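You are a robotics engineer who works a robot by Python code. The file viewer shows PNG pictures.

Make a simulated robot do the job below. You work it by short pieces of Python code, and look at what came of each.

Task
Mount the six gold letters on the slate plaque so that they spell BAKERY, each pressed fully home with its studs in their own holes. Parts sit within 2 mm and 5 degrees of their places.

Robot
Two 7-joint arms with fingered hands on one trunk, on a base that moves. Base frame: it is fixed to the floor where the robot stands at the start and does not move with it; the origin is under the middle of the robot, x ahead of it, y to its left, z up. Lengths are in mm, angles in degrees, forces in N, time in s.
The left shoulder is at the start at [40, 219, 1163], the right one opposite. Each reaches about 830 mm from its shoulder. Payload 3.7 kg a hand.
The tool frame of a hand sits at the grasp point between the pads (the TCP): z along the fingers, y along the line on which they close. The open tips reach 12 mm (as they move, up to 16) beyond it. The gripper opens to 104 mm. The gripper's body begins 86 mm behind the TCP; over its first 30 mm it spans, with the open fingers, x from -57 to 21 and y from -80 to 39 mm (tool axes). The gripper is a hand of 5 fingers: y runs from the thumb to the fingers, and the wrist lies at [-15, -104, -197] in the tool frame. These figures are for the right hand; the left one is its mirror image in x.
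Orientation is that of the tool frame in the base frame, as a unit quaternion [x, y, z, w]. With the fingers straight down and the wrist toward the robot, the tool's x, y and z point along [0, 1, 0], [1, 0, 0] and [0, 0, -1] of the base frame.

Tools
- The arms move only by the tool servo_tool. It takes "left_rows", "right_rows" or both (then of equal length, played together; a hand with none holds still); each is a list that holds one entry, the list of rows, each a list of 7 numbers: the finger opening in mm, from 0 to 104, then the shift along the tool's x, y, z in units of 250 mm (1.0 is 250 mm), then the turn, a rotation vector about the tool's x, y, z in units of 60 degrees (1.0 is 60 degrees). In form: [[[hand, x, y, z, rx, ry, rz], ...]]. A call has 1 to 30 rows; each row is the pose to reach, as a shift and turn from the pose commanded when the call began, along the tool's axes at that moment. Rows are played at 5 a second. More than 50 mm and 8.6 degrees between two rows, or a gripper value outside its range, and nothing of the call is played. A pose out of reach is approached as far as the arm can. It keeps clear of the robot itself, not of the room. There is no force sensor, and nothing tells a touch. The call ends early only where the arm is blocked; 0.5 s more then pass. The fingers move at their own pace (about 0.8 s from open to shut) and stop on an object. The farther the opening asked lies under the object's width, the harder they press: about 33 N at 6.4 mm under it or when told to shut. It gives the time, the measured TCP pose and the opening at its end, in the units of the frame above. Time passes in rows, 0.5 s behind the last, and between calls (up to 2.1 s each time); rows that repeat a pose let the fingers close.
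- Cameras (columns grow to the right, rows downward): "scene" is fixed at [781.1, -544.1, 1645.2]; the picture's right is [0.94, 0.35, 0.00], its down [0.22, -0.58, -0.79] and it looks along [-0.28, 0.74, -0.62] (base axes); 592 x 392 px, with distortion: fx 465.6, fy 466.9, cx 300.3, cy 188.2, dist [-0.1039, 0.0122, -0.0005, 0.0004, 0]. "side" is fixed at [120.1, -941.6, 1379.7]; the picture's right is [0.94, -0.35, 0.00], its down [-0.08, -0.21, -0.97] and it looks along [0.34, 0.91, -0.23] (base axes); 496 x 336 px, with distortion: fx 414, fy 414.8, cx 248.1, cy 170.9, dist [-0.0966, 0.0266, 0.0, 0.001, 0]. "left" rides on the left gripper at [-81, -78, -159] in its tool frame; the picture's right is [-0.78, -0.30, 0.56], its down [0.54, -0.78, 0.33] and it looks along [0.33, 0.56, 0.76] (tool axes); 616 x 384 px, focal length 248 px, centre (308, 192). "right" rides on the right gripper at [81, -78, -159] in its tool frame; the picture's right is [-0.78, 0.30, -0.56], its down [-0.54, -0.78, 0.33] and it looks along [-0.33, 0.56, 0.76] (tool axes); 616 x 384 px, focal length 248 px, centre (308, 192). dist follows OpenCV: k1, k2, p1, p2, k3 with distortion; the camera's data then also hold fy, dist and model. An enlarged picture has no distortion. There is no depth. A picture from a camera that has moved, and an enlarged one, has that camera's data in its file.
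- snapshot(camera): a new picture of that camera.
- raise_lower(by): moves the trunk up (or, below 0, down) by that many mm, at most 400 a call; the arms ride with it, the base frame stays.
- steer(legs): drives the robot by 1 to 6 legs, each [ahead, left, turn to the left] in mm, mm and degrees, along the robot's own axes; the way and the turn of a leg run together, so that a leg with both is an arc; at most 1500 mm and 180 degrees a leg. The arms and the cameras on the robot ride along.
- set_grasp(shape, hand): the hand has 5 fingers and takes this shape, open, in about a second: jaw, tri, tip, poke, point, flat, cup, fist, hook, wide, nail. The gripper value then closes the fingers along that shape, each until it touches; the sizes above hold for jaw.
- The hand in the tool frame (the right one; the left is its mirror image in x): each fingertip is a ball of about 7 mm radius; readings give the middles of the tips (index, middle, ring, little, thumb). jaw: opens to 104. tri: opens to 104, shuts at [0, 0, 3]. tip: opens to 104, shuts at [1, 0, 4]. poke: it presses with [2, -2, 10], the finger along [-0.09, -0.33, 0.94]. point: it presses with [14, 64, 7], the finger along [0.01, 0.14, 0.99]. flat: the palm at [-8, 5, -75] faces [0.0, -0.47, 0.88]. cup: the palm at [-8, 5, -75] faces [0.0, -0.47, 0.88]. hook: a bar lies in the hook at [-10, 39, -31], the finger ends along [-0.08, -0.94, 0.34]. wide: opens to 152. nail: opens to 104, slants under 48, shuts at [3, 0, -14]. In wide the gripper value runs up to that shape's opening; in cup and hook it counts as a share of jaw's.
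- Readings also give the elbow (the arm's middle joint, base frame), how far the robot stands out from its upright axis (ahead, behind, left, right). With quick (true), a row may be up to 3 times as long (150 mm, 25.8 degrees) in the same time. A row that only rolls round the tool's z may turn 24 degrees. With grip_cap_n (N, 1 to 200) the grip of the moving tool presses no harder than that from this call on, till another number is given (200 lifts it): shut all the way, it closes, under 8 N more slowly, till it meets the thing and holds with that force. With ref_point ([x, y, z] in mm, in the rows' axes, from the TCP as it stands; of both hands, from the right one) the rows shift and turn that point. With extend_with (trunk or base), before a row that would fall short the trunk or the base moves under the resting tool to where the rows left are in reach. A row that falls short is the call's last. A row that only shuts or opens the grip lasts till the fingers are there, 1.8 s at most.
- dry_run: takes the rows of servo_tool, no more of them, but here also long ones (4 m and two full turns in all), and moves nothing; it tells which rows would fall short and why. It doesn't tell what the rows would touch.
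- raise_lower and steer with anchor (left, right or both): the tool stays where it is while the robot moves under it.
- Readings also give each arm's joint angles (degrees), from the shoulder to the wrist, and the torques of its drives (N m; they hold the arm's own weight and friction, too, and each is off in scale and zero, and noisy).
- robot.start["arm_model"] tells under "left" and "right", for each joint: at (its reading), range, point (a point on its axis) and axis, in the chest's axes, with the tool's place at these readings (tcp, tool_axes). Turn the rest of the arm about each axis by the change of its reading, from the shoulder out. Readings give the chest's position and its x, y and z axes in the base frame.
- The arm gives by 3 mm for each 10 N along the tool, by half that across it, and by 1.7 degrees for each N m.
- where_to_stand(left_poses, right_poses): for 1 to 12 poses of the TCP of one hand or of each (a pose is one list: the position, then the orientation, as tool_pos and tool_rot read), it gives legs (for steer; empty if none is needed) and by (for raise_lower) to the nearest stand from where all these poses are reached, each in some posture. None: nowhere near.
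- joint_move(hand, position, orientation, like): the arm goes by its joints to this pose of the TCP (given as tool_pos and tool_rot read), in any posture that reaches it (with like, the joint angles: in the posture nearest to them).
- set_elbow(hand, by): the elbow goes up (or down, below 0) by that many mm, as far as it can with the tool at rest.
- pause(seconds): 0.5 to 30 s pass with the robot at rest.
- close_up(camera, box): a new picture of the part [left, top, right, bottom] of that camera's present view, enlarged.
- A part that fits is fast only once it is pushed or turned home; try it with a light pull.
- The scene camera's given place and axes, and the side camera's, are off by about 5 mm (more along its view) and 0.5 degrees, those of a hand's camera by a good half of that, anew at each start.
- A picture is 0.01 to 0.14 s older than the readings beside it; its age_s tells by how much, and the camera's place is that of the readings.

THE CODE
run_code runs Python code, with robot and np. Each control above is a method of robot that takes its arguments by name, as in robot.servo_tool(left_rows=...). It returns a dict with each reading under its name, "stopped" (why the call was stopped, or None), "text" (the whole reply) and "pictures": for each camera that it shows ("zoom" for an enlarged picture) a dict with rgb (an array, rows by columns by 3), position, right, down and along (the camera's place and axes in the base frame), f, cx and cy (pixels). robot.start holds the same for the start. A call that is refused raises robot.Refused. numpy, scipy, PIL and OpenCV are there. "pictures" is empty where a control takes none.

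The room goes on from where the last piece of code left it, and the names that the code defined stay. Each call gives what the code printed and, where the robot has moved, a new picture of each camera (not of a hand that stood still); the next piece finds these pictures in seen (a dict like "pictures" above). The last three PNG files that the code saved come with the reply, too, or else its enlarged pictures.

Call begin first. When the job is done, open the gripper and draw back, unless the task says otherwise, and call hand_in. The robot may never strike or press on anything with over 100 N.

Request:
begin()

```text
The code runs in /workdir/runs/start0.
clock: 0.0
left_tool_pos: [430.2, 314.2, 1274.2]
left_tool_rot: [0.707, 0.708, -0.001, 0.001]
left_width: 103.7
left_shape: jaw
left_fingertips: [[-6.0, 57.8, 2.7], [10.7, 59.1, 4.0], [27.9, 59.6, -0.6], [42.7, 56.7, -18.1], [-0.4, -58.6, 2.0]]
left_joint angles: [-11.8, 126.2, 46.6, 97.0, 112.1, -79.8, 32.3]
left_joint torques: [11.44, 7.47, 4.6, -1.35, -0.23, 0.78, 0.01]
left_elbow: [95.4, 464.4, 1355.3]
right_tool_pos: [358.1, -44.6, 1290.1]
right_tool_rot: [0.707, 0.707, -0.002, -0.001]
right_width: 103.6
right_shape: jaw
right_fingertips: [[6.4, 58.0, 3.4], [-11.3, 59.7, 4.0], [-27.8, 59.3, 0.0], [-42.7, 56.8, -19.3], [0.3, -59.8, 2.0]]
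right_joint angles: [139.1, 25.3, -80.2, 100.9, -76.1, 102.3, -101.9]
right_joint torques: [9.69, 0.31, 2.48, -3.37, -0.73, -0.25, -0.07]
right_elbow: [230.6, -336.9, 1392.5]
trunk travel left (down, up): [-400.0, 71.0]
robot x, y, heading: [-0.3, 2.7, 0.1]
stands out: [506.0, 344.0, 546.0, 398.0]
chest position: [0.8, 1.5, 1162.8]
chest axes: [[1.0, 0.0, -0.0011], [0.0, 1.0, -0.0011], [0.0011, 0.0011, 1.0]]
at 0 s; pictures: scene, right, left, side
```

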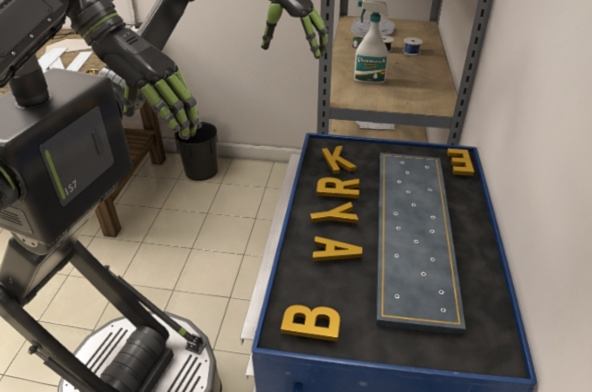

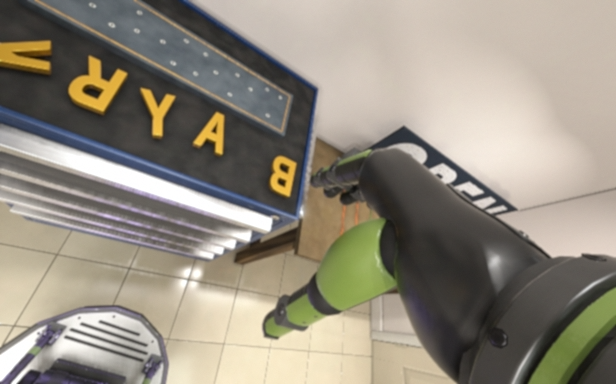

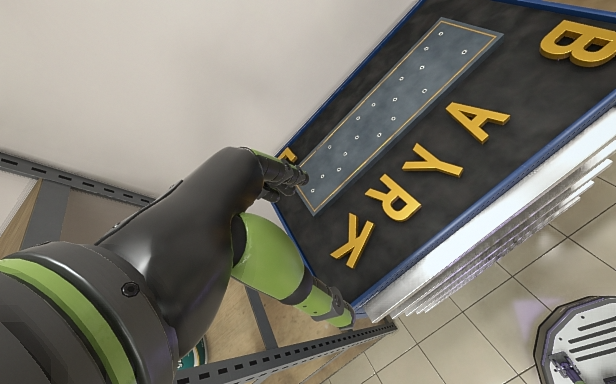

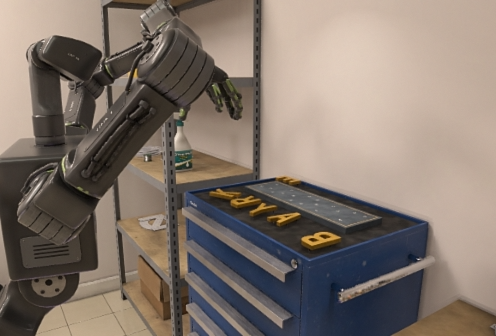

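```python
import numpy as np, cv2
from PIL import Image
print(robot.start.keys())
for k,v in robot.start['pictures'].items():
    print(k,{a:(b if a!='rgb' else b.shape) for a,b in v.items()})
print(robot.start['arm_model'])
r=robot.close_up(camera='scene',box=[270,125,510,365])
print(r['text']); z=r['pictures']['zoom']; print({a:(b if a!='rgb' else b.shape) for a,b in z.items()})
```

```text
dict_keys(['stopped', 'text', 'clock', 'left_tool_pos', 'left_tool_rot', 'left_width', 'left_shape', 'left_fingertips', 'left_joint angles', 'left_joint torques', 'left_elbow', 'right_tool_pos', 'right_tool_rot', 'right_width', 'right_shape', 'right_fingertips', 'right_joint angles', 'right_joint torques', 'right_elbow', 'trunk travel left (down, up)', 'robot x, y, heading', 'stands out', 'chest position', 'chest axes', 'pictures', 'arm_model'])
scene {'position': array([ 781.1, -544.1, 1645.2]), 'right': array([0.9362, 0.3516, 0.    ]), 'down': array([ 0.2171, -0.5781, -0.7866]), 'along': array([-0.2765,  0.7363, -0.6175]), 'f': 465.6, 'cx': 300.3, 'cy': 188.2, 'fy': 466.9, 'dist': array([-0.1039,  0.0122, -0.0005,  0.0004,  0.    ]), 'model': 'radial', 'age_s': 0.074, 'rgb': (392, 592, 3)}
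right {'position': array([ 281.4,   36.9, 1449.5]), 'right': array([ 0.2981, -0.7754,  0.5566]), 'down': array([-0.7777, -0.5354, -0.3293]), 'along': array([ 0.5534, -0.3348, -0.7627]), 'f': 248.0, 'cx': 308.0, 'cy': 192.0, 'age_s': 0.065, 'rgb': (384, 616, 3)}
left {'position': array([ 350.4,  232.3, 1433.2]), 'right': array([-0.2956, -0.7769, -0.5558]), 'down': array([-0.7775,  0.5337, -0.3326]), 'along': array([ 0.555 ,  0.3338, -0.7618]), 'f': 248.0, 'cx': 308.0, 'cy': 192.0, 'age_s': 0.079, 'rgb': (384, 616, 3)}
side {'position': array([ 120.1, -941.6, 1379.7]), 'right': array([ 0.9377, -0.3475,  0.    ]), 'down': array([-0.0784, -0.2116, -0.9742]), 'along': array([ 0.3385,  0.9135, -0.2257]), 'f': 414.0, 'cx': 248.1, 'cy': 170.9, 'fy': 414.8, 'dist': array([-0.0966,  0.0266,  0.    ,  0.001 ,  0.    ]), 'model': 'radial', 'age_s': 0.09, 'rgb': (336, 496, 3)}
{'left': {'at': [-11.79, 126.21, 46.64, 97.04, 112.07, -79.8, 32.31], 'range': [[-66.0, 170.0], [-23.0, 147.0], [-147.0, 147.0], [2.0, 144.0], [-164.0, 164.0], [-115.0, 115.0], [-172.0, 172.0]], 'point': [[38.7, 149.3, 0.8], [38.7, 217.8, 0.9], [50.2, 294.5, 56.0], [92.7, 464.9, 193.3], [169.2, 430.6, 239.6], [322.7, 326.0, 311.3], [355.8, 326.1, 267.4]], 'axis': [[0.0, -1.0, -0.0011], [0.9791, 0.0002, -0.2033], [-0.1201, -0.8062, -0.5793], [0.5993, 0.4064, -0.6897], [-0.7708, 0.5256, -0.36], [-0.4255, -0.8453, -0.3231], [-0.6031, -0.0013, 0.7976]], 'slides': [False, False, False, False, False, False, False], 'tcp': [427.5, 311.2, 114.2], 'tool_axes': [[-0.001, 1.0, 0.0008], [1.0, 0.001, 0.0016], [0.0016, 0.0008, -1.0]]}, 'right': {'at': [139.11, 25.25, -80.23, 100.88, -76.05, 102.33, -101.9], 'range': [[-66.0, 170.0], [-23.0, 147.0], [-147.0, 147.0], [2.0, 144.0], [-164.0, 164.0], [-115.0, 115.0], [-172.0, 172.0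]], 'point': [[38.7, -152.0, 0.5], [38.7, -220.5, 0.4], [95.0, -261.1, 65.5], [229.2, -338.2, 225.9], [244.4, -253.7, 268.5], [250.8, -63.5, 326.8], [283.9, -63.4, 282.9]], 'axis': [[0.0, -1.0, -0.0011], [0.7567, 0.0007, -0.6537], [0.5913, -0.4274, 0.6839], [-0.7931, -0.1542, 0.5893], [0.0321, 0.9555, 0.2932], [-0.7815, 0.2069, -0.5886], [0.6019, 0.0013, -0.7986]], 'slides': [False, False, False, False, False, False, False], 'tcp': [355.2, -48.2, 129.6], 'tool_axes': [[-0.0002, 1.0, 0.0015], [1.0, 0.0002, 0.0], [0.0, 0.0015, -1.0]]}}
1.59 times; it has an f, cx and cy of its own
{'position': array([ 781.1, -544.1, 1645.2]), 'right': array([0.9362, 0.3516, 0.    ]), 'down': array([ 0.2171, -0.5781, -0.7866]), 'along': array([-0.2765,  0.7363, -0.6175]), 'f': 738.1, 'cx': 147.8, 'cy': 102.1, 'age_s': 0.074, 'rgb': (393, 592, 3)}
at 0 s; pictures: 002_zoom.png
```

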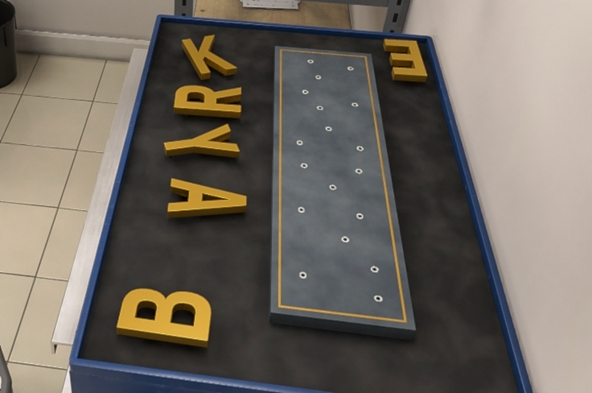

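```python
from scipy.spatial.transform import Rotation as Rot
def ray(p,u,v):
    fx=p['f']; fy=p.get('fy',fx)
    if 'dist' in p and p['dist'] is not None:
        K=np.array([[fx,0,p['cx']],[0,fy,p['cy']],[0,0,1]])
        x,y=cv2.undistortPoints(np.array([[[u,v]]],float),K,np.array(p['dist'],float))[0,0]
    else:
        x=(u-p['cx'])/fx; y=(v-p['cy'])/fy
    d=x*np.array(p['right'])+y*np.array(p['down'])+np.array(p['along'])
    return np.array(p['position'],float), d/np.linalg.norm(d)
def onz(p,u,v,z):
    o,d=ray(p,u,v); return o+d*(z-o[2])/d[2]
def proj(p,X):
    X=np.atleast_2d(X)-np.array(p['position'])
    x=X@p['right']/(X@p['along']); y=X@p['down']/(X@p['along'])
    if 'dist' in p:
        k1,k2,p1,p2,k3=p['dist']; r2=x*x+y*y; s=1+k1*r2+k2*r2*r2+k3*r2**3
        x,y=x*s+2*p1*x*y+p2*(r2+2*x*x), y*s+p1*(r2+2*y*y)+2*p2*x*y
    return np.stack([p['f']*x+p['cx'],p.get('fy',p['f'])*y+p['cy']],-1)
def tri(rays):
    A=np.zeros((3,3));b=np.zeros(3)
    for o,d in rays:
        M=np.eye(3)-np.outer(d,d);A+=M;b+=M@o
    X=np.linalg.solve(A,b)
    return X,[float(np.linalg.norm(np.cross(X-o,d))) for o,d in rays]
def save(img,name): Image.fromarray(np.ascontiguousarray(img)).save(name)
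def zoom(cam,box):
    return robot.close_up(camera=cam,box=[int(b) for b in box])['pictures']['zoom']
S=robot.start['pictures']
zs1=zoom('scene',[360,140,490,226]); zs2=zoom('scene',[360,220,490,335]); zl=zoom('left',[280,0,520,220])
```

```text
at 0 s; pictures: 003_zoom.png, 004_zoom.png, 005_zoom.png
```

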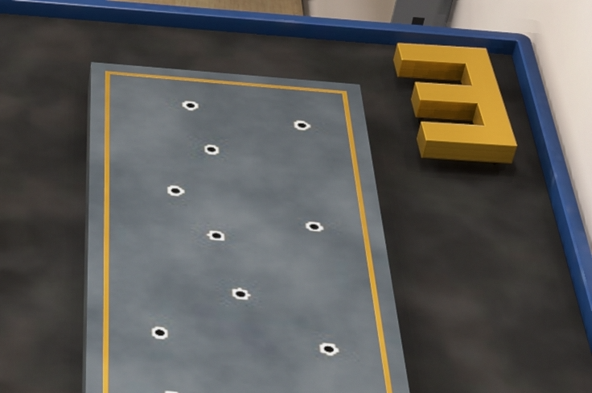

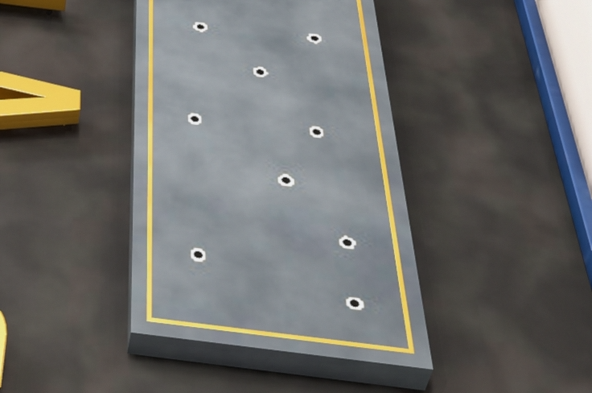

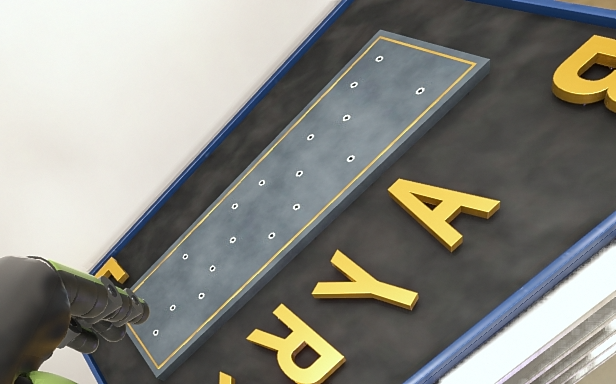

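```python
h1=[(190,105),(301,125),(211,149),(175,190),(314,226),(216,235),(240,294),(159,332),(328,349)]
h2=[(200,26),(314,38),(260,72),(195,118),(316,131),(286,180),(347,242),(198,254),(354,303)]
for a,b in [((354,303),(379,59)),((347,242),(354,85)),((198,254),(420,91)),((286,180),(346,118)),((195,118),(351,158)),((316,131),(310,137))]:
    print(tri([ray(zs2,*a),ray(zl,*b)]))
print(tri([ray(zs1,190,105),ray(zl,156,332)]))
def ortho(p,z,x0,x1,y0,y1,s=2.0):
    # image up = +x, image right = -y
    xs=np.arange(x1,x0,-1/s); ys=np.arange(y1,y0,-1/s)
    X,Y=np.meshgrid(xs,ys,indexing='ij')
    P=np.stack([X.ravel(),Y.ravel(),np.full(X.size,z)],-1)
    uv=proj(p,P).reshape(X.shape+(2,)).astype(np.float32)
    return cv2.remap(p['rgb'],uv[...,0],uv[...,1],cv2.INTER_CUBIC)
```

```text
(array([835.36064529,   7.89778012, 979.89294445]), [5.876600811790855, 5.876600811790776])
(array([826.61667565,  46.77670093, 980.05682701]), [6.35730255957734, 6.357302559577548])
(array([752.49155624,  10.69585046, 980.54071459]), [6.057356987150496, 6.057356987150311])
(array([788.96324062,  79.70326178, 980.20693705]), [6.167907556070299, 6.167907556070212])
(array([731.14412527, 107.58514015, 981.71154208]), [6.478915901430174, 6.478915901430054])
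(array([799.73587549, 122.80607243, 980.90801256]), [6.1026607079296635, 6.102660707929489])
(array([682.47806484, 421.67892324, 982.69621665]), [7.318051261597691, 7.318051261597924])
at 0 s; pictures: none, as the robot has not moved
```

```python
save(ortho(z,980,400,1000,-200,600,1.4),'o_scene.png')
save(ortho(S['left'],980,400,1000,-200,600,1.4),'o_left.png')
save(ortho(S['right'],980,400,1000,-200,600,1.4),'o_right.png')
```

```text
at 0 s; pictures: o_scene.png, o_left.png, o_right.png
```

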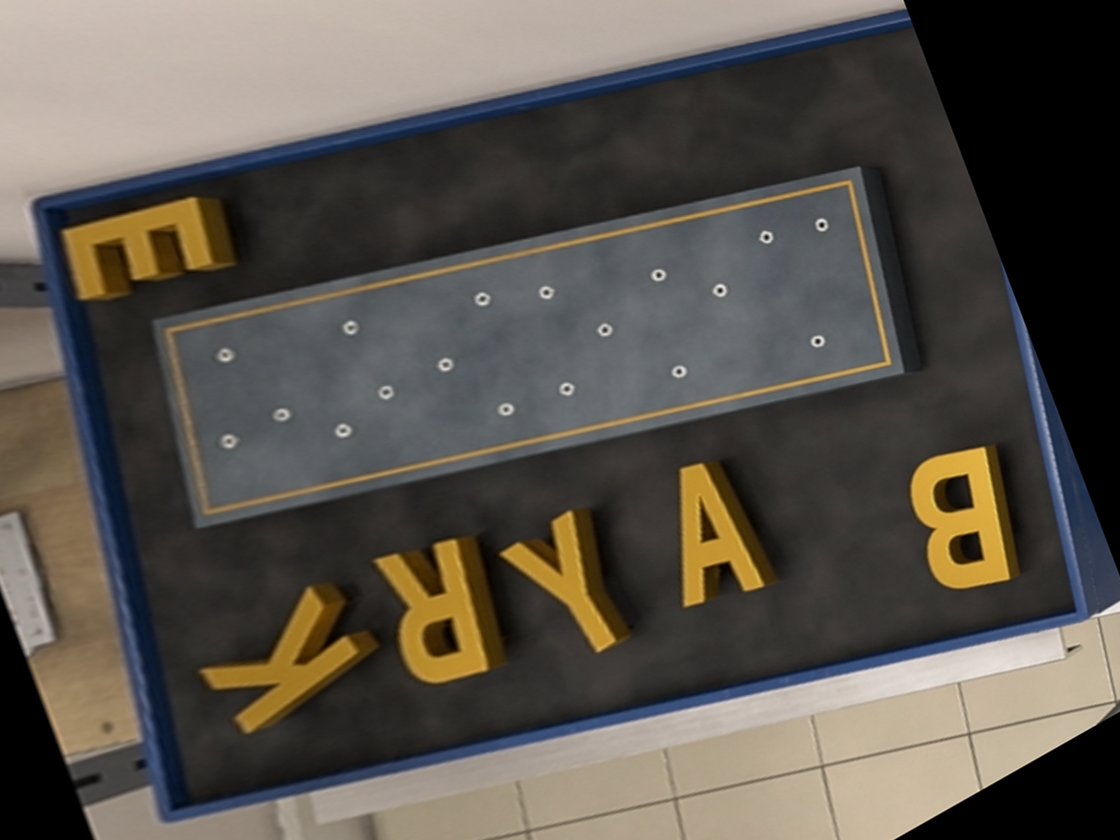

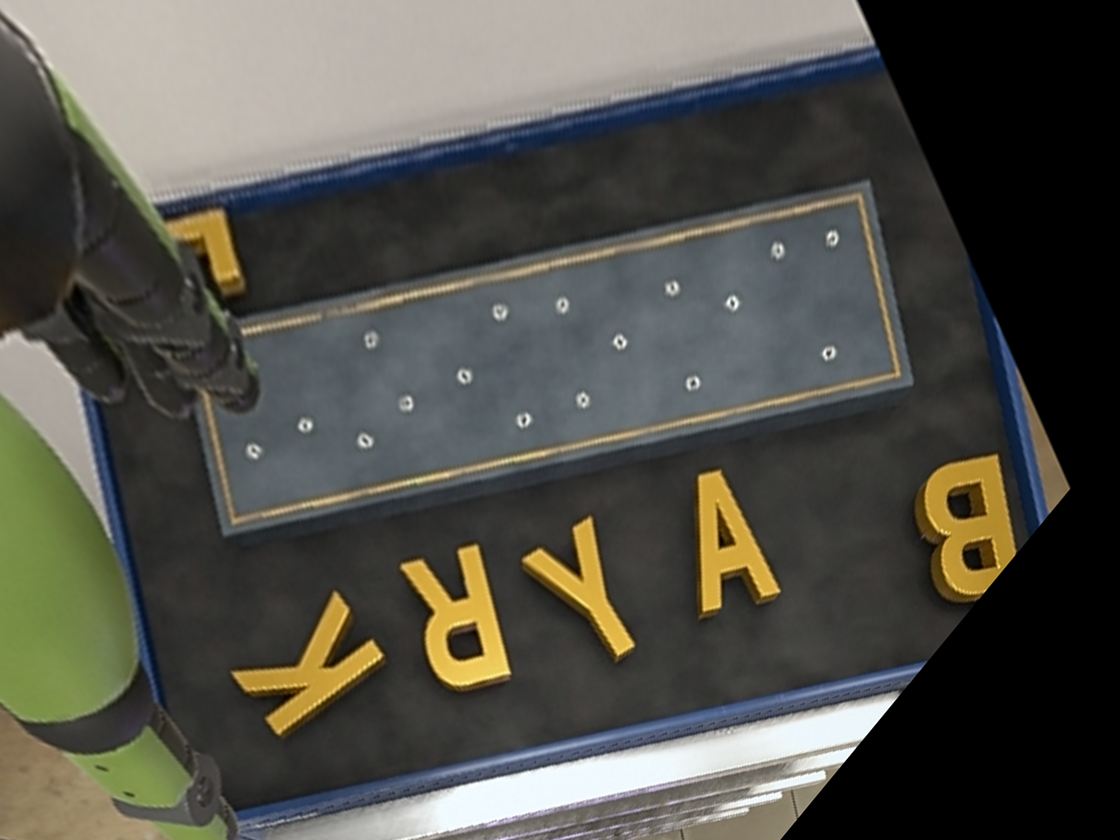

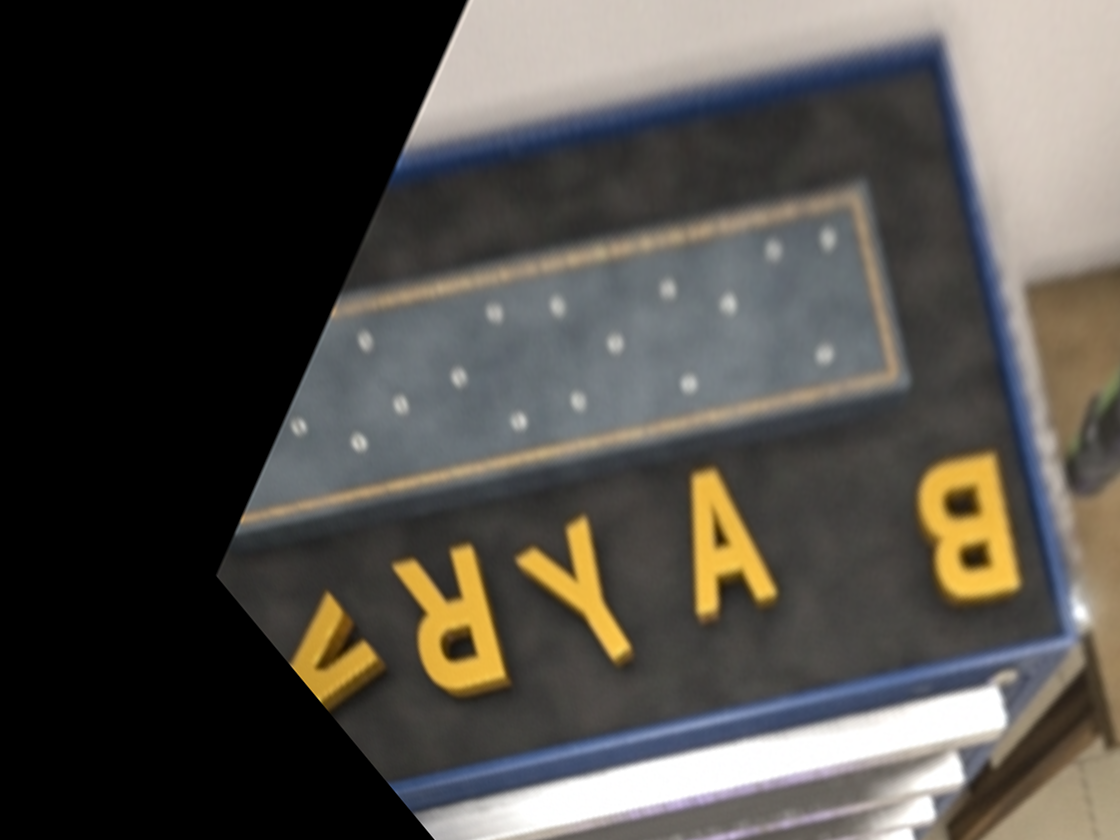

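```python
import time
def Rdown(yaw):
    # yaw: heading of tool y in base frame (deg)
    c,s=np.cos(np.radians(yaw)),np.sin(np.radians(yaw))
    return np.array([[-s,c,0],[c,s,0],[0,0,-1.]]).T if False else np.column_stack([[-s,c,0],[c,s,0],[0,0,-1.]])
def pose(p,R): return [float(a) for a in p]+[float(a) for a in Rot.from_matrix(R).as_quat()]
def px2(c,r): return np.array([1000-r/1.4,600-c/1.4])
for nm,ps in dict(plaque=[pose([715,410,1000],Rdown(12)),pose([800,30,1000],Rdown(12))],E=[pose([825,490,980],Rdown(12))],E2=[pose([825,490,980],Rdown(-78))],E3=[pose([825,490,980],Rdown(102))]).items():
    try:
        r=robot.where_to_stand(left_poses=ps); print(nm,r['text'])
    except Exception as e: print(nm,e)
zoom('side',[170,160,440,290]);zoom('side',[290,215,360,260]);
```

```text
plaque legs: [[225.0, 0.0, 0.0]]
by: 0.0
E legs: [[225.0, 0.0, 0.0], [0.0, 0.0, -15.0]]
by: 0.0
E2 legs: [[150.0, 300.0, 0.0], [0.0, 0.0, -60.0]]
by: 0.0
E3 legs: [[225.0, 0.0, 0.0], [0.0, 0.0, -30.0]]
by: 0.0
at 0 s; pictures: scene, side, 010_zoom.png, 011_zoom.png
```

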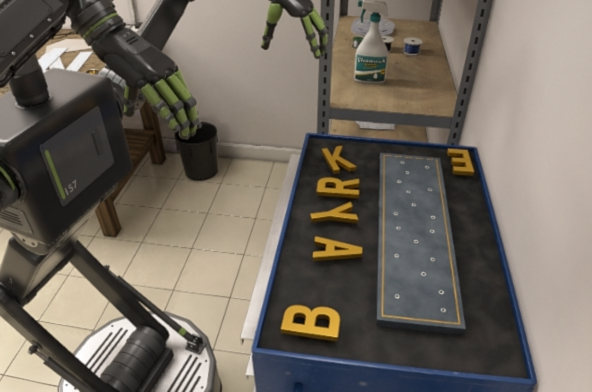

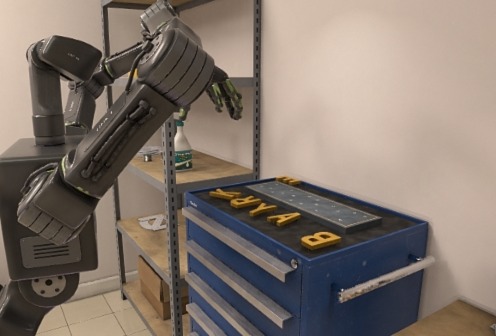

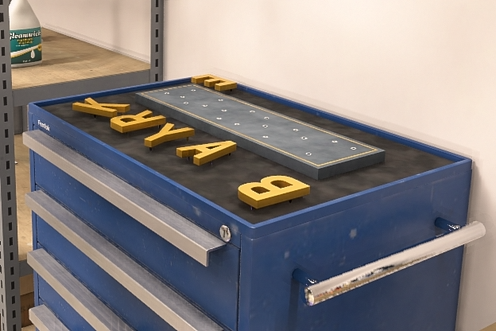

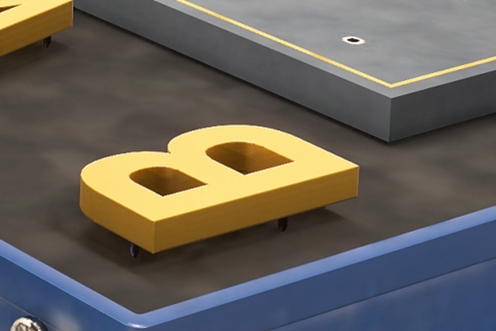

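```python
def grid(im,x0,x1,y0,y1,s,step=100):
    im=im.copy()
    for x in range(int(np.ceil(x0/step)*step),int(x1)+1,step):
        r=int((x1-x)*s); cv2.line(im,(0,r),(im.shape[1],r),(255,0,0),1); cv2.putText(im,str(x),(2,r-2),0,0.4,(255,0,0),1)
    for y in range(int(np.ceil(y0/step)*step),int(y1)+1,step):
        c=int((y1-y)*s); cv2.line(im,(c,0),(c,im.shape[0]),(255,0,0),1); cv2.putText(im,str(y),(c+2,12),0,0.4,(255,0,0),1)
    return im
b=(-400,600,-500,500)
ims=[grid(ortho(S[c],250,*b,0.5),*b,0.5) for c in ['scene','left','right']]
save(np.hstack(ims),'a.png')
# shelf posts
print('post front',tri([ray(S['scene'],325,100),ray(S['side'],168,165)]))
print('post rear',tri([ray(S['scene'],470,100),ray(S['side'],256,160)]))
for a in [(325,110),(468,125)]:
    print([onz(S['scene'],*a,z).round() for z in (900,1000,1100)])
```

```text
post front (array([ 393.01559023,  670.08452517, 1011.23485308]), [25.438999001738747, 25.43899900173851])
post rear (array([820.90125394, 838.68854111, 987.55690069]), [2.0524422324858476, 2.0524422324855376])
[array([377., 764., 900.]), array([ 431.,  589., 1000.]), array([ 485.,  413., 1100.])]
[array([834., 837., 900.]), array([ 827.,  652., 1000.]), array([ 820.,  466., 1100.])]
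at 0 s; pictures: a.png
```

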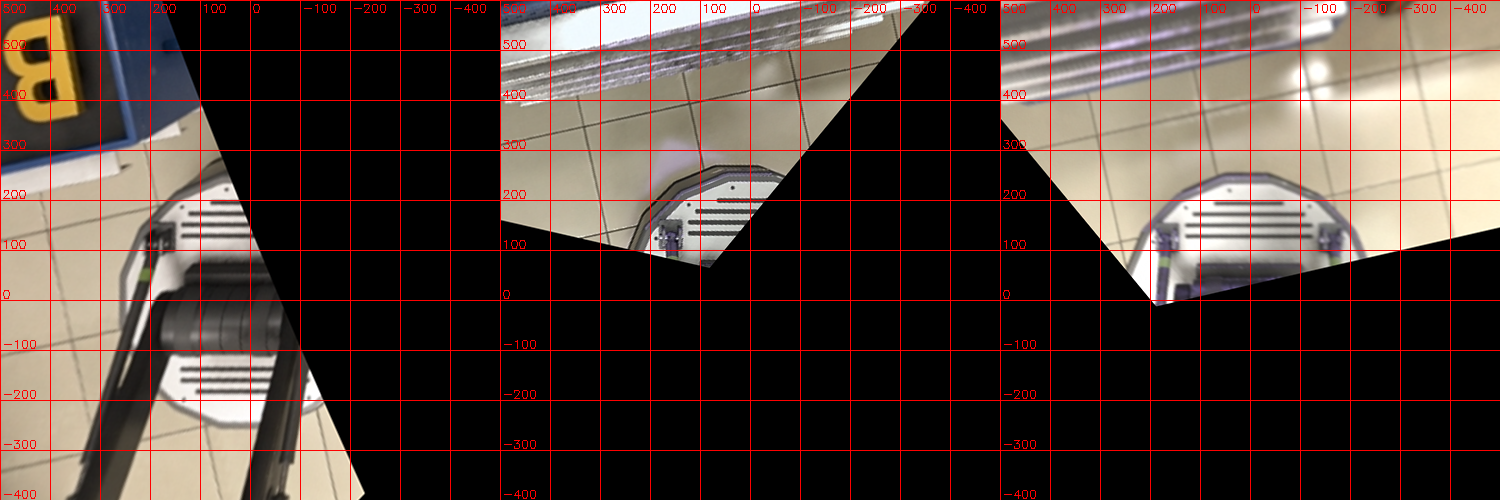

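```python
r=robot.steer(legs=[[0,0,12],[150,50,0]])
print(r['text'])
```

```text
clock: 2.8
left_tool_pos: [491.6, 478.3, 1274.0]
left_tool_rot: [0.628, 0.778, -0.002, 0.0]
left_width: 103.6
left_shape: jaw
left_fingertips: [[-6.0, 57.8, 2.7], [10.7, 59.1, 4.0], [27.9, 59.6, -0.6], [42.7, 56.7, -18.1], [-0.4, -58.6, 2.0]]
left_joint angles: [-11.8, 126.2, 46.6, 97.0, 112.2, -79.9, 32.3]
left_joint torques: [12.19, 7.56, 4.9, -1.22, -0.19, 0.68, 0.04]
left_elbow: [129.3, 558.6, 1354.3]
right_tool_pos: [496.1, 113.3, 1289.4]
right_tool_rot: [0.628, 0.778, -0.003, -0.001]
right_width: 103.5
right_shape: jaw
right_fingertips: [[6.4, 58.0, 3.4], [-11.3, 59.7, 4.0], [-27.8, 59.3, 0.0], [-42.7, 56.8, -19.3], [0.3, -59.8, 2.0]]
right_joint angles: [139.1, 25.3, -80.2, 100.9, -76.0, 102.4, -101.9]
right_joint torques: [10.52, 0.9, 3.02, -3.53, -0.66, -0.17, 0.02]
right_elbow: [431.1, -201.2, 1390.1]
trunk travel left (down, up): [-400.0, 71.0]
robot x, y, heading: [137.8, 80.1, 12.2]
stands out: [507.0, 343.0, 546.0, 398.0]
chest position: [138.3, 84.3, 1162.7]
chest axes: [[0.9778, 0.2094, -0.0021], [-0.2095, 0.9778, -0.0015], [0.0017, 0.0019, 1.0]]
at 3 s; pictures: scene, right, left, side
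```

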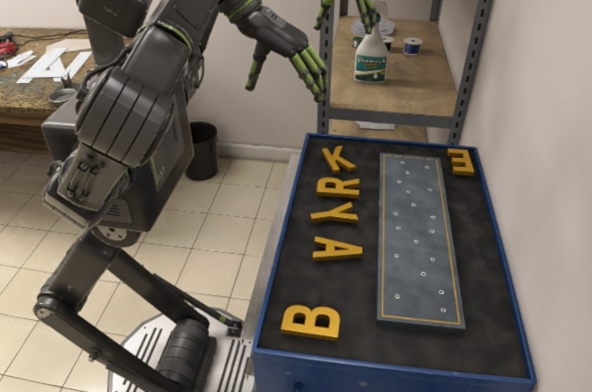

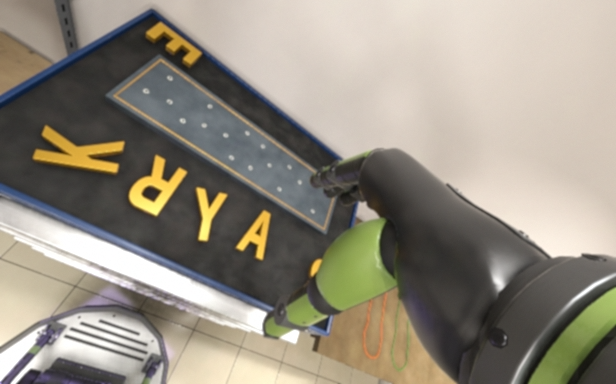

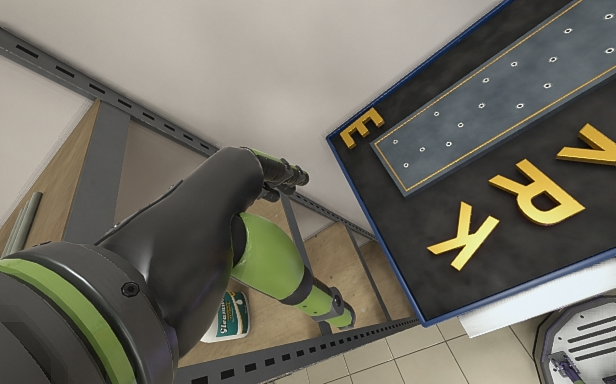

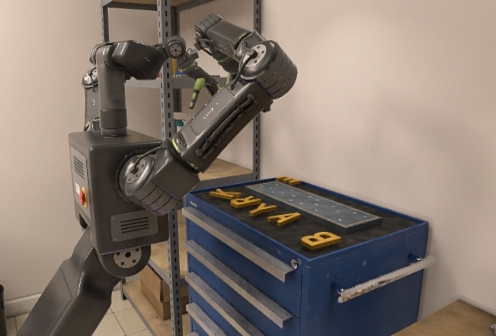

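```python
from scipy.spatial.transform import Slerp
print(r['left_tool_pos'],r['left_tool_rot'],r['left_width'])
ST=dict(r)
TH=12.0
def Rz(a): return Rot.from_euler('z',a,degrees=True).as_matrix()
def Rx(a): return Rot.from_euler('x',a,degrees=True).as_matrix()
def Ry(a): return Rot.from_euler('y',a,degrees=True).as_matrix()
RC=Rz(TH)
def W(u,v,z): return RC@np.array([u,v,z],float)
def C(p): return RC.T@np.array(p,float)
def Rt(yaw=0,pitch=0,roll=0):
    # cabinet-frame yaw; pitch>0: fingers point forward (+tool y)
    return Rdown(TH+yaw)@Rx(-pitch)@Ry(roll)
def upd(r):
    for k,v in r.items():
        if k.startswith(('left_','right_','chest','robot','clock','trunk')): ST[k]=v
    return r
def cur(h): return np.array(ST[h+'_tool_pos'],float),Rot.from_quat(ST[h+'_tool_rot']).as_matrix()
GR={'left':104.,'right':104.}
def mkrows(p0,R0,way,g0,step=40,astep=7.5):
    rows=[];pa,Ra,ga=p0,R0,g0
    for (p,R,g) in way:
        if g is None: g=ga
        n=max(1,int(np.ceil(max(np.linalg.norm(p-pa)/step,np.degrees(Rot.from_matrix(Ra.T@R).magnitude())/astep))))
        rv=Rot.from_matrix(Ra.T@R).as_rotvec()
        for i in range(1,n+1):
            t=i/n; pi=pa+(p-pa)*t; Ri=Ra@Rot.from_rotvec(rv*t).as_matrix()
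            rows.append([float(g)]+list(map(float,R0.T@(pi-p0)/250))+list(map(float,np.degrees(Rot.from_matrix(R0.T@Ri).as_rotvec())/60)))
        pa,Ra,ga=p,R,g
    return rows
def stat(h):
    p,R=cur(h); Rc=RC.T@R
    print(h,'uvz',C(p).round(1),'yaw %.1f'%np.degrees(np.arctan2(Rc[1,1],Rc[0,1])),'zax',Rc[:,2].round(3),'w',ST[h+'_width'],'q',ST[h+'_joint angles'],'elb',C(ST[h+'_elbow']).round())
def go(h,p,R=None,g=None,step=40,astep=7.5,dry=False,**kw):
    p0,R0=cur(h)
    way=p if isinstance(p,list) else [(np.array(p,float),R0 if R is None else R,g)]
    rows=mkrows(p0,R0,way,GR[h],step,astep)
    if dry:
        r=robot.dry_run(**{h+'_rows':[rows[:30]]}); print(r['text']); return r
    assert len(rows)<=30,len(rows)
    r=upd(robot.servo_tool(**{h+'_rows':[rows]},**kw)); GR[h]=rows[-1][0]
    if r['stopped']: print('STOPPED',r['stopped'])
    stat(h); return r
stat('left');stat('right')
for h,p,R in [('left',W(620,250,1130),Rt(0)),('left',W(780,250,1000),Rt(0)),('left',W(909,308,985),Rt(0)),('left',W(780,-130,1000),Rt(0)),('right',W(780,-130,1000),Rt(0)),('right',W(780,250,1000),Rt(0))]:
    go(h,p,R,dry=True)
```

```text
[491.6, 478.3, 1274.0] [0.628, 0.778, -0.002, 0.0] 103.6
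left uvz [ 580.3  365.6 1274. ] yaw 0.2 zax [-0.003 -0.003 -1.   ] w 103.6 q [-11.8, 126.2, 46.6, 97.0, 112.2, -79.9, 32.3] elb [ 243.  520. 1354.]
right uvz [ 508.8    7.7 1289.4] yaw 0.2 zax [-0.006 -0.002 -1.   ] w 103.5 q [139.1, 25.3, -80.2, 100.9, -76.0, 102.4, -101.9] elb [ 380. -286. 1390.]
every row is in reach
left fingertips at the last pose, as now bent (base frame): [[611.0, 379.0, 1129.0], [608.0, 396.0, 1128.0], [606.0, 413.0, 1132.0], [600.0, 427.0, 1151.0], [495.0, 361.0, 1130.0]]
every row is in reach
left fingertips at the last pose, as now bent (base frame): [[768.0, 412.0, 999.0], [765.0, 429.0, 998.0], [763.0, 446.0, 1002.0], [756.0, 460.0, 1021.0], [652.0, 394.0, 1000.0]]
left hand would fall short: row 10, 11, 12 (row 10: joint 1, 2 at its end (1 is at the shoulder); short by 33.0 mm and 0.0 degrees; no clear posture reaches the last pose from here; it does with the base 100.0 mm ahead and 0.0 to the left; it does with the tool turned by [3.0, -15.0, 0.0] degrees about the base axes; with extend_with the robot looks for a place from which the rows are in reach)
left fingertips at the last pose, as now bent (base frame): [[882.0, 496.0, 984.0], [879.0, 513.0, 983.0], [877.0, 530.0, 987.0], [871.0, 544.0, 1006.0], [766.0, 478.0, 985.0]]
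left hand would fall short: row 7, 8, 9, 10, 11, 12, 13, 14, 15, 16 (row 7: joint 2 at its end (1 is at the shoulder); short by 8.0 mm and 0.0 degrees; no clear posture reaches the last pose from here; it does with the base 100.0 mm ahead and 0.0 to the left; it does with the tool turned by [6.0, -29.0, 0.0] degrees about the base axes; with extend_with the robot looks for a place from which the rows are in reach)
left fingertips at the last pose, as now bent (base frame): [[847.0, 41.0, 999.0], [844.0, 58.0, 998.0], [841.0, 74.0, 1002.0], [835.0, 88.0, 1021.0], [731.0, 22.0, 999.0]]
every row is in reach
right fingertips at the last pose, as now bent (base frame): [[845.0, 50.0, 1000.0], [849.0, 34.0, 999.0], [853.0, 17.0, 1003.0], [854.0, 2.0, 1022.0], [731.0, 20.0, 1001.0]]
right hand would fall short: row 12 (row 12: joint 2 at its end (1 is at the shoulder); short by 41.0 mm and 0.0 degrees; no clear posture reaches the last pose from here; it does with the base 100.0 mm ahead and 0.0 to the left; it does with the tool turned by [25.0, -16.0, 0.0] degrees about the base axes; with extend_with the robot looks for a place from which the rows are in reach)
right fingertips at the last pose, as now bent (base frame): [[766.0, 422.0, 1000.0], [771.0, 406.0, 999.0], [774.0, 389.0, 1003.0], [775.0, 374.0, 1022.0], [653.0, 392.0, 1001.0]]
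at 3 s; pictures: scene, side
```

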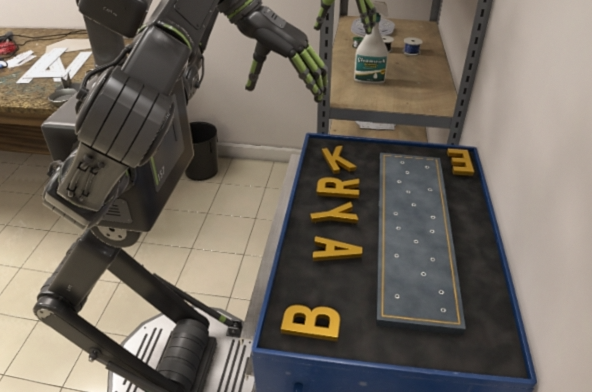

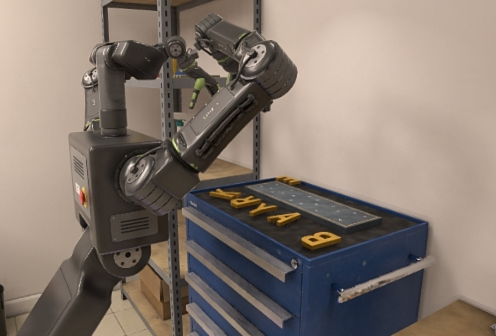

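```python
SIZE={'left':(616,384),'right':(616,384),'scene':(592,392),'side':(496,336)}
def big(cam,zf=3,box=None):
    """virtual pinhole picture of part of the view, tiled from close-ups"""
    w,h=SIZE[cam]
    if box is None: box=[0,0,w,h]
    box=[max(0,box[0]),max(0,box[1]),min(w,box[2]),min(h,box[3])]
    tw,th=w/zf,h/zf
    nx=max(1,int(np.ceil((box[2]-box[0]-4)/(tw-4)))); ny=max(1,int(np.ceil((box[3]-box[1]-4)/(th-4))))
    xs=np.linspace(box[0],box[2]-tw,nx) if nx>1 else [np.clip((box[0]+box[2]-tw)/2,0,w-tw)]
    ys=np.linspace(box[1],box[3]-th,ny) if ny>1 else [np.clip((box[1]+box[3]-th)/2,0,h-th)]
    T=[robot.close_up(camera=cam,box=[float(x),float(y),float(x+tw),float(y+th)])['pictures']['zoom'] for y in ys for x in xs]
    f=T[0]['f']
    x0=min(-t['cx']/t['f'] for t in T); x1=max((t['rgb'].shape[1]-t['cx'])/t['f'] for t in T)
    y0=min(-t['cy']/t['f'] for t in T); y1=max((t['rgb'].shape[0]-t['cy'])/t['f'] for t in T)
    Wd,Hd=int((x1-x0)*f),int((y1-y0)*f); cx,cy=-x0*f-0.5,-y0*f-0.5
    acc=np.zeros((Hd,Wd,3),np.float32); wt=np.zeros((Hd,Wd),np.float32)
    for t in T:
        s=f/t['f']; M=np.array([[s,0,cx-(t['cx']-0.5)*s],[0,s,cy-(t['cy']-0.5)*s]])
        hh,ww=t['rgb'].shape[:2]
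        m=np.minimum.outer(np.minimum(np.arange(hh),np.arange(hh)[::-1]),np.minimum(np.arange(ww),np.arange(ww)[::-1])).astype(np.float32).clip(0.01,12)
        mw=cv2.warpAffine(m,M,(Wd,Hd)); acc+=cv2.warpAffine(t['rgb'].astype(np.float32),M,(Wd,Hd),flags=cv2.INTER_CUBIC,borderMode=cv2.BORDER_REPLICATE)*mw[...,None]; wt+=mw
    out={k:np.array(T[0][k],float) for k in ('position','right','down','along')}
    out.update(f=f,cx=cx,cy=cy,cam=cam,rgb=(acc/np.maximum(wt,1e-6)[...,None]).clip(0,255).astype(np.uint8))
    return out
go('left',W(640,290,1130),Rt(0))
t=time.time(); B=big('left',3); print(time.time()-t,B['rgb'].shape,B['f'],B['cx'],B['cy']); save(B['rgb'],'a.png')
```

```text
left uvz [ 637.4  289.1 1130.4] yaw 0.2 zax [-0.002 -0.004 -1.   ] w 103.6 q [-27.4, 134.0, 40.7, 110.3, 98.0, -56.2, 54.3] elb [ 308.  490. 1357.]
16.56445598602295 (1152, 1848, 3) 744.1 923.5 575.5
at 5 s; pictures: scene, left, side, a.png
```

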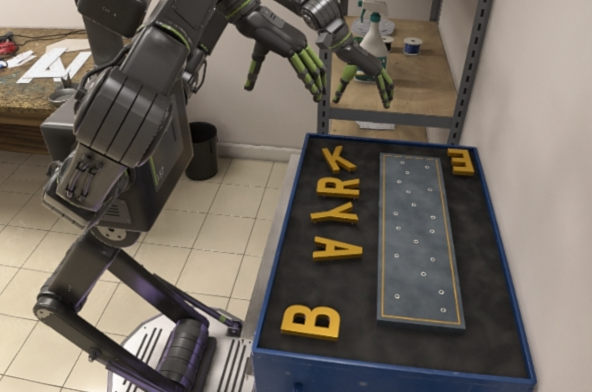

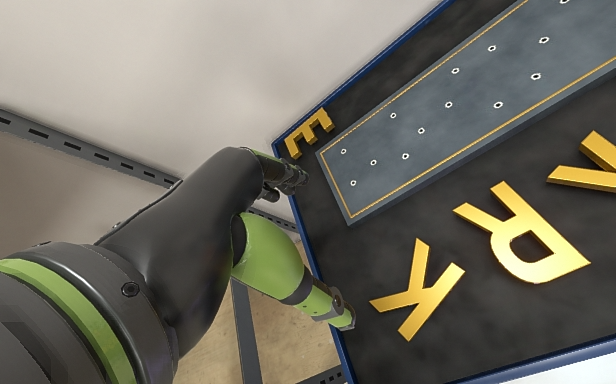

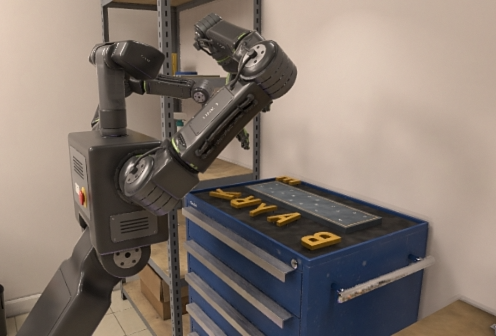

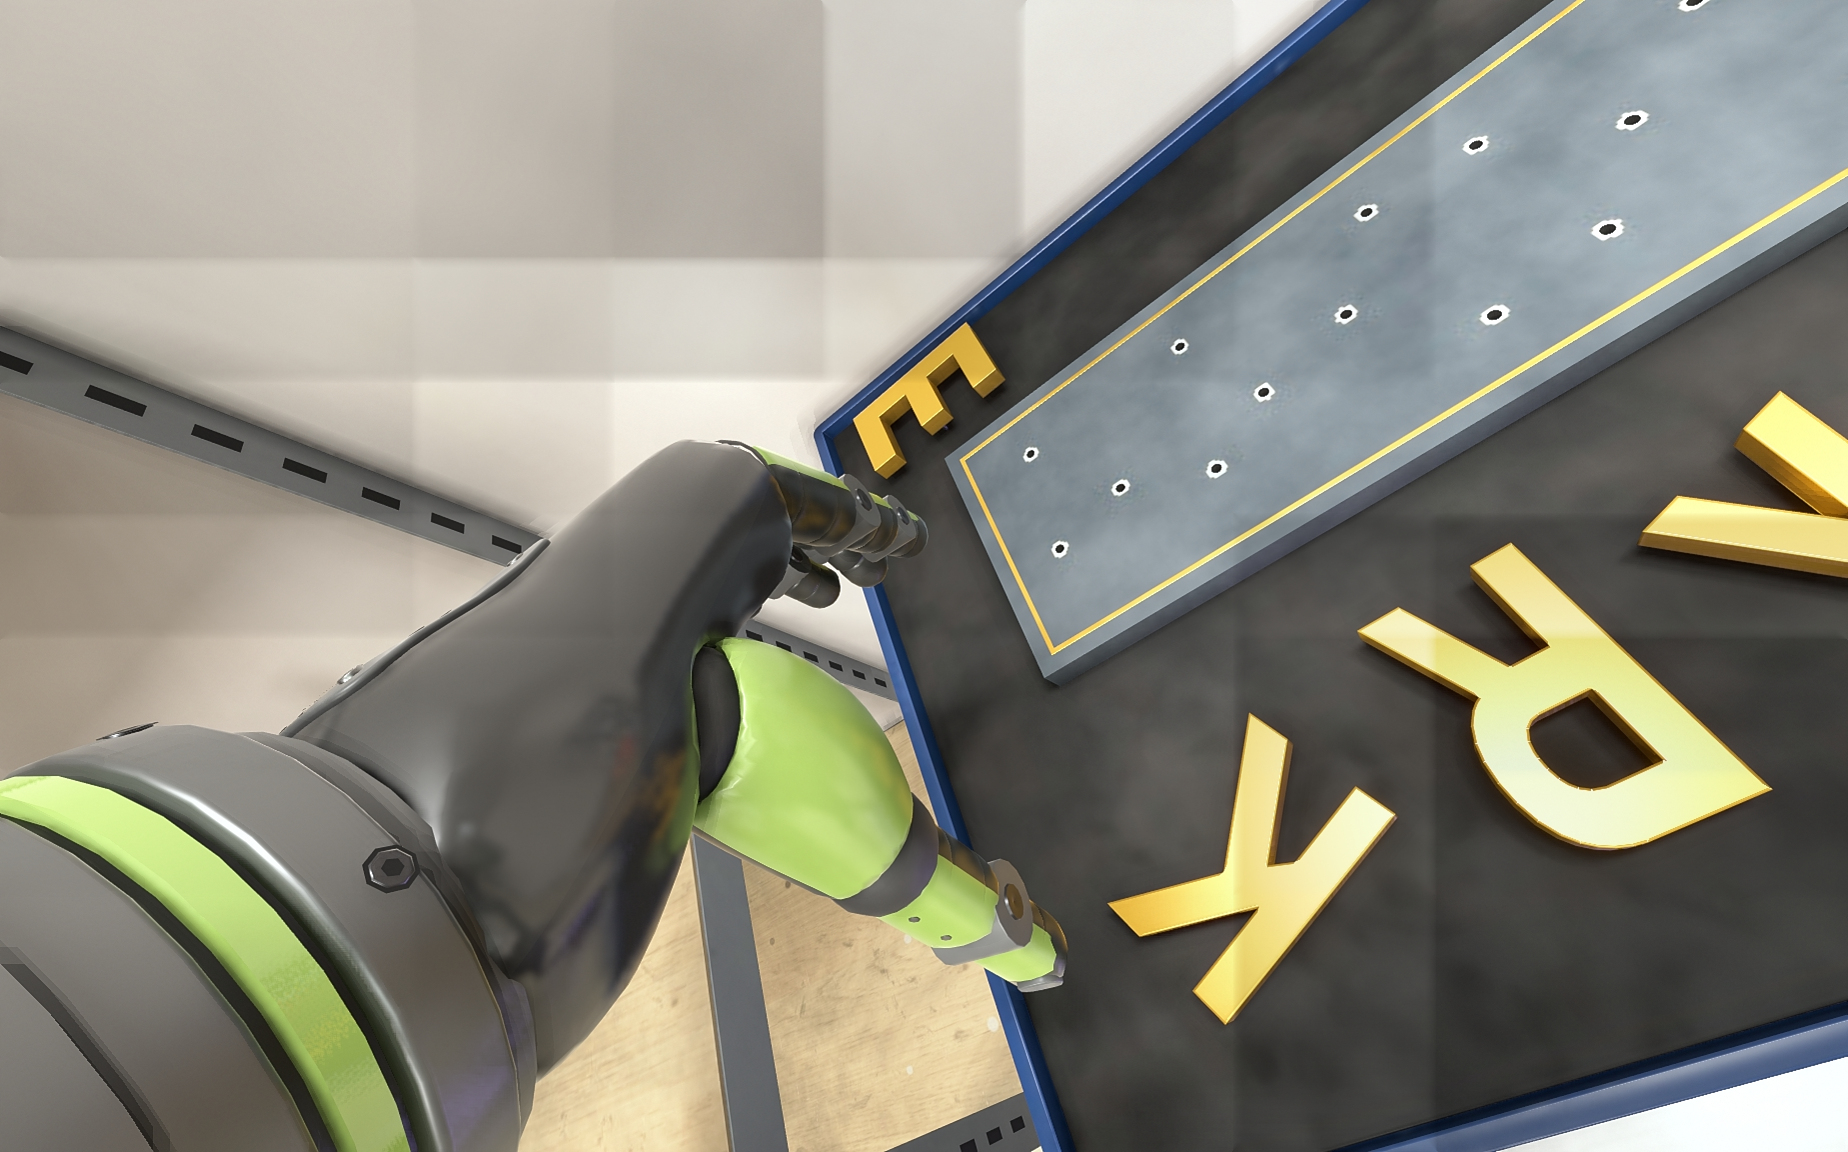

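```python
def tagview(B):
    if B['cam'] in('left','right'):
        B['tp'],B['tR']=cur(B['cam'])
    return B
VL=[tagview(B)]
for p,R in [(W(720,330,1080),Rt(-35)),(W(770,250,1050),Rt(0)),(W(720,220,1100),Rt(30,10)),(W(640,220,1060),Rt(-15,15)),(W(760,330,1120),Rt(-10,0,20))]:
    go('left',p,R)
    VL.append(tagview(big('left',3,[208,0,616,378])))
save(np.hstack([cv2.resize(v['rgb'],None,fx=0.3,fy=0.3,interpolation=cv2.INTER_AREA)[:335] for v in VL[1:]]),'a.png')
```

```text
left uvz [ 720.3  330.2 1081.6] yaw -35.4 zax [ 0.003 -0.001 -1.   ] w 103.6 q [-53.2, 129.5, 54.7, 82.4, 121.3, -51.6, -14.3] elb [ 366.  507. 1283.]
left uvz [ 772.8  250.9 1051. ] yaw 0.2 zax [ 0.002  0.004 -1.   ] w 103.6 q [-58.7, 146.5, 56.0, 83.2, 88.8, -52.7, 51.6] elb [ 428.  432. 1295.]
left uvz [ 724.8  224.9 1093. ] yaw 25.3 zax [ 0.132  0.074 -0.989] w 103.6 q [-65.9, 146.7, 77.8, 97.7, 64.2, -87.7, 88.7] elb [ 442.  429. 1273.]
left uvz [ 640.2  219.1 1058.7] yaw -15.2 zax [ 0.25  -0.071 -0.966] w 103.6 q [-48.2, 126.3, 53.7, 126.1, 57.7, -48.1, 73.1] elb [ 346.  519. 1286.]
left uvz [ 757.7  331.3 1117.2] yaw -9.8 zax [ 0.058  0.336 -0.94 ] w 103.6 q [-47.0, 143.9, 49.2, 84.8, 88.9, -58.2, 29.9] elb [ 393.  447. 1334.]
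at 13 s; pictures: scene, left, side, a.png
```

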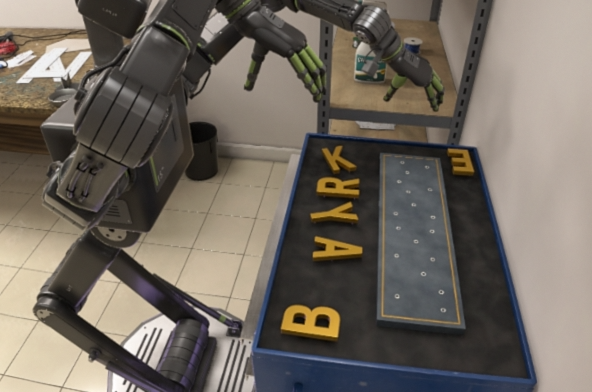

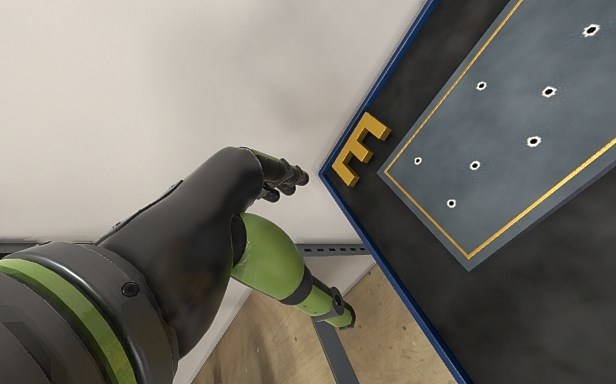

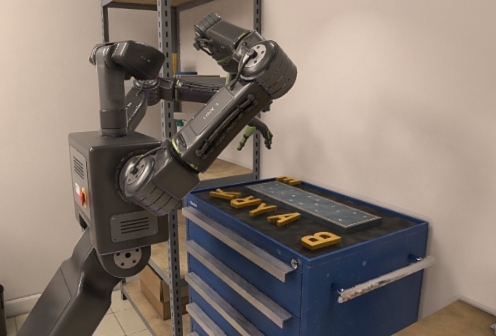

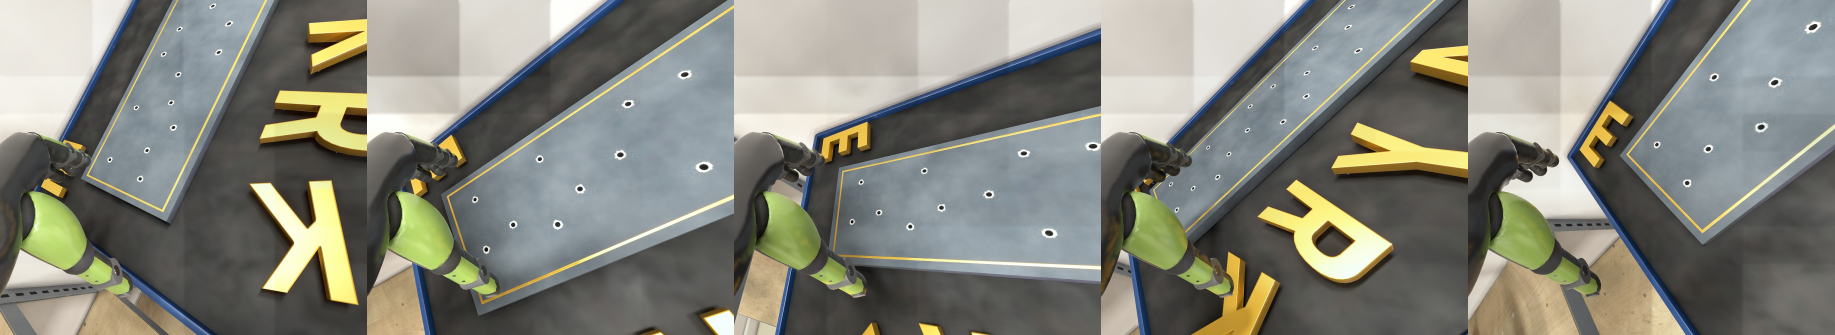

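```python
go('left',W(620,360,1180),Rt(0))
VR=[]
for p,R in [(W(620,-100,1180),Rt(0)),(W(640,-200,1110),Rt(0)),(W(720,-220,1080),Rt(35)),(W(770,-130,1050),Rt(0)),(W(700,-150,1100),Rt(-20,10)),(W(640,-100,1060),Rt(15,15)),(W(740,-220,1120),Rt(10,0,-20))]:
    go('right',p,R)
    VR.append(tagview(big('right',3,[0,0,408,378])))
save(np.hstack([cv2.resize(v['rgb'],None,fx=0.22,fy=0.22,interpolation=cv2.INTER_AREA)[:245] for v in VR]),'a.png')
save(VR[1]['rgb'],'b.png')
```

```text
left uvz [ 620.7  360.3 1179.3] yaw -0.2 zax [ 0.001 -0.002 -1.   ] w 103.6 q [-26.9, 120.6, 51.1, 105.0, 98.9, -71.3, 39.3] elb [ 279.  534. 1316.]
right uvz [ 618.8 -102.3 1181.6] yaw 0.2 zax [-0.003 -0.003 -1.   ] w 103.5 q [122.3, 43.9, -88.0, 107.9, -93.6, 89.9, -116.1] elb [ 393. -373. 1294.]
right uvz [ 639.2 -199.9 1108.3] yaw -0.4 zax [ 0.004  0.001 -1.   ] w 103.5 q [114.9, 60.2, -92.6, 112.1, -101.0, 80.2, -126.6] elb [ 352. -433. 1237.]
right uvz [ 702.  -216.  1087.5] yaw 27.7 zax [-0.003 -0.    -1.   ] w 103.5 q [98.8, 56.9, -79.5, 91.1, -89.6, 71.2, -172.1] elb [ 380. -424. 1196.]
right uvz [ 769.7 -128.4 1052.8] yaw 0.1 zax [ 0.003  0.005 -1.   ] w 103.5 q [98.3, 37.5, -86.5, 84.1, -111.8, 73.5, -130.7] elb [ 450. -344. 1202.]
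right uvz [ 700.6 -151.1 1096.3] yaw -19.9 zax [ 0.163 -0.06  -0.985] w 103.5 q [104.8, 43.7, -87.7, 107.5, -122.8, 92.3, -99.8] elb [ 428. -371. 1226.]
right uvz [ 640.5 -100.  1060.4] yaw 15.2 zax [ 0.253  0.066 -0.965] w 103.5 q [98.1, 56.7, -86.2, 126.5, -125.0, 67.5, -117.6] elb [ 381. -420. 1191.]
right uvz [ 741.4 -220.1 1115.4] yaw 10.0 zax [ 0.049 -0.337 -0.94 ] w 103.5 q [108.2, 45.1, -89.4, 89.5, -112.2, 82.1, -152.5] elb [ 416. -377. 1235.]
at 27 s; pictures: scene, right, left, side, a.png, b.png
```

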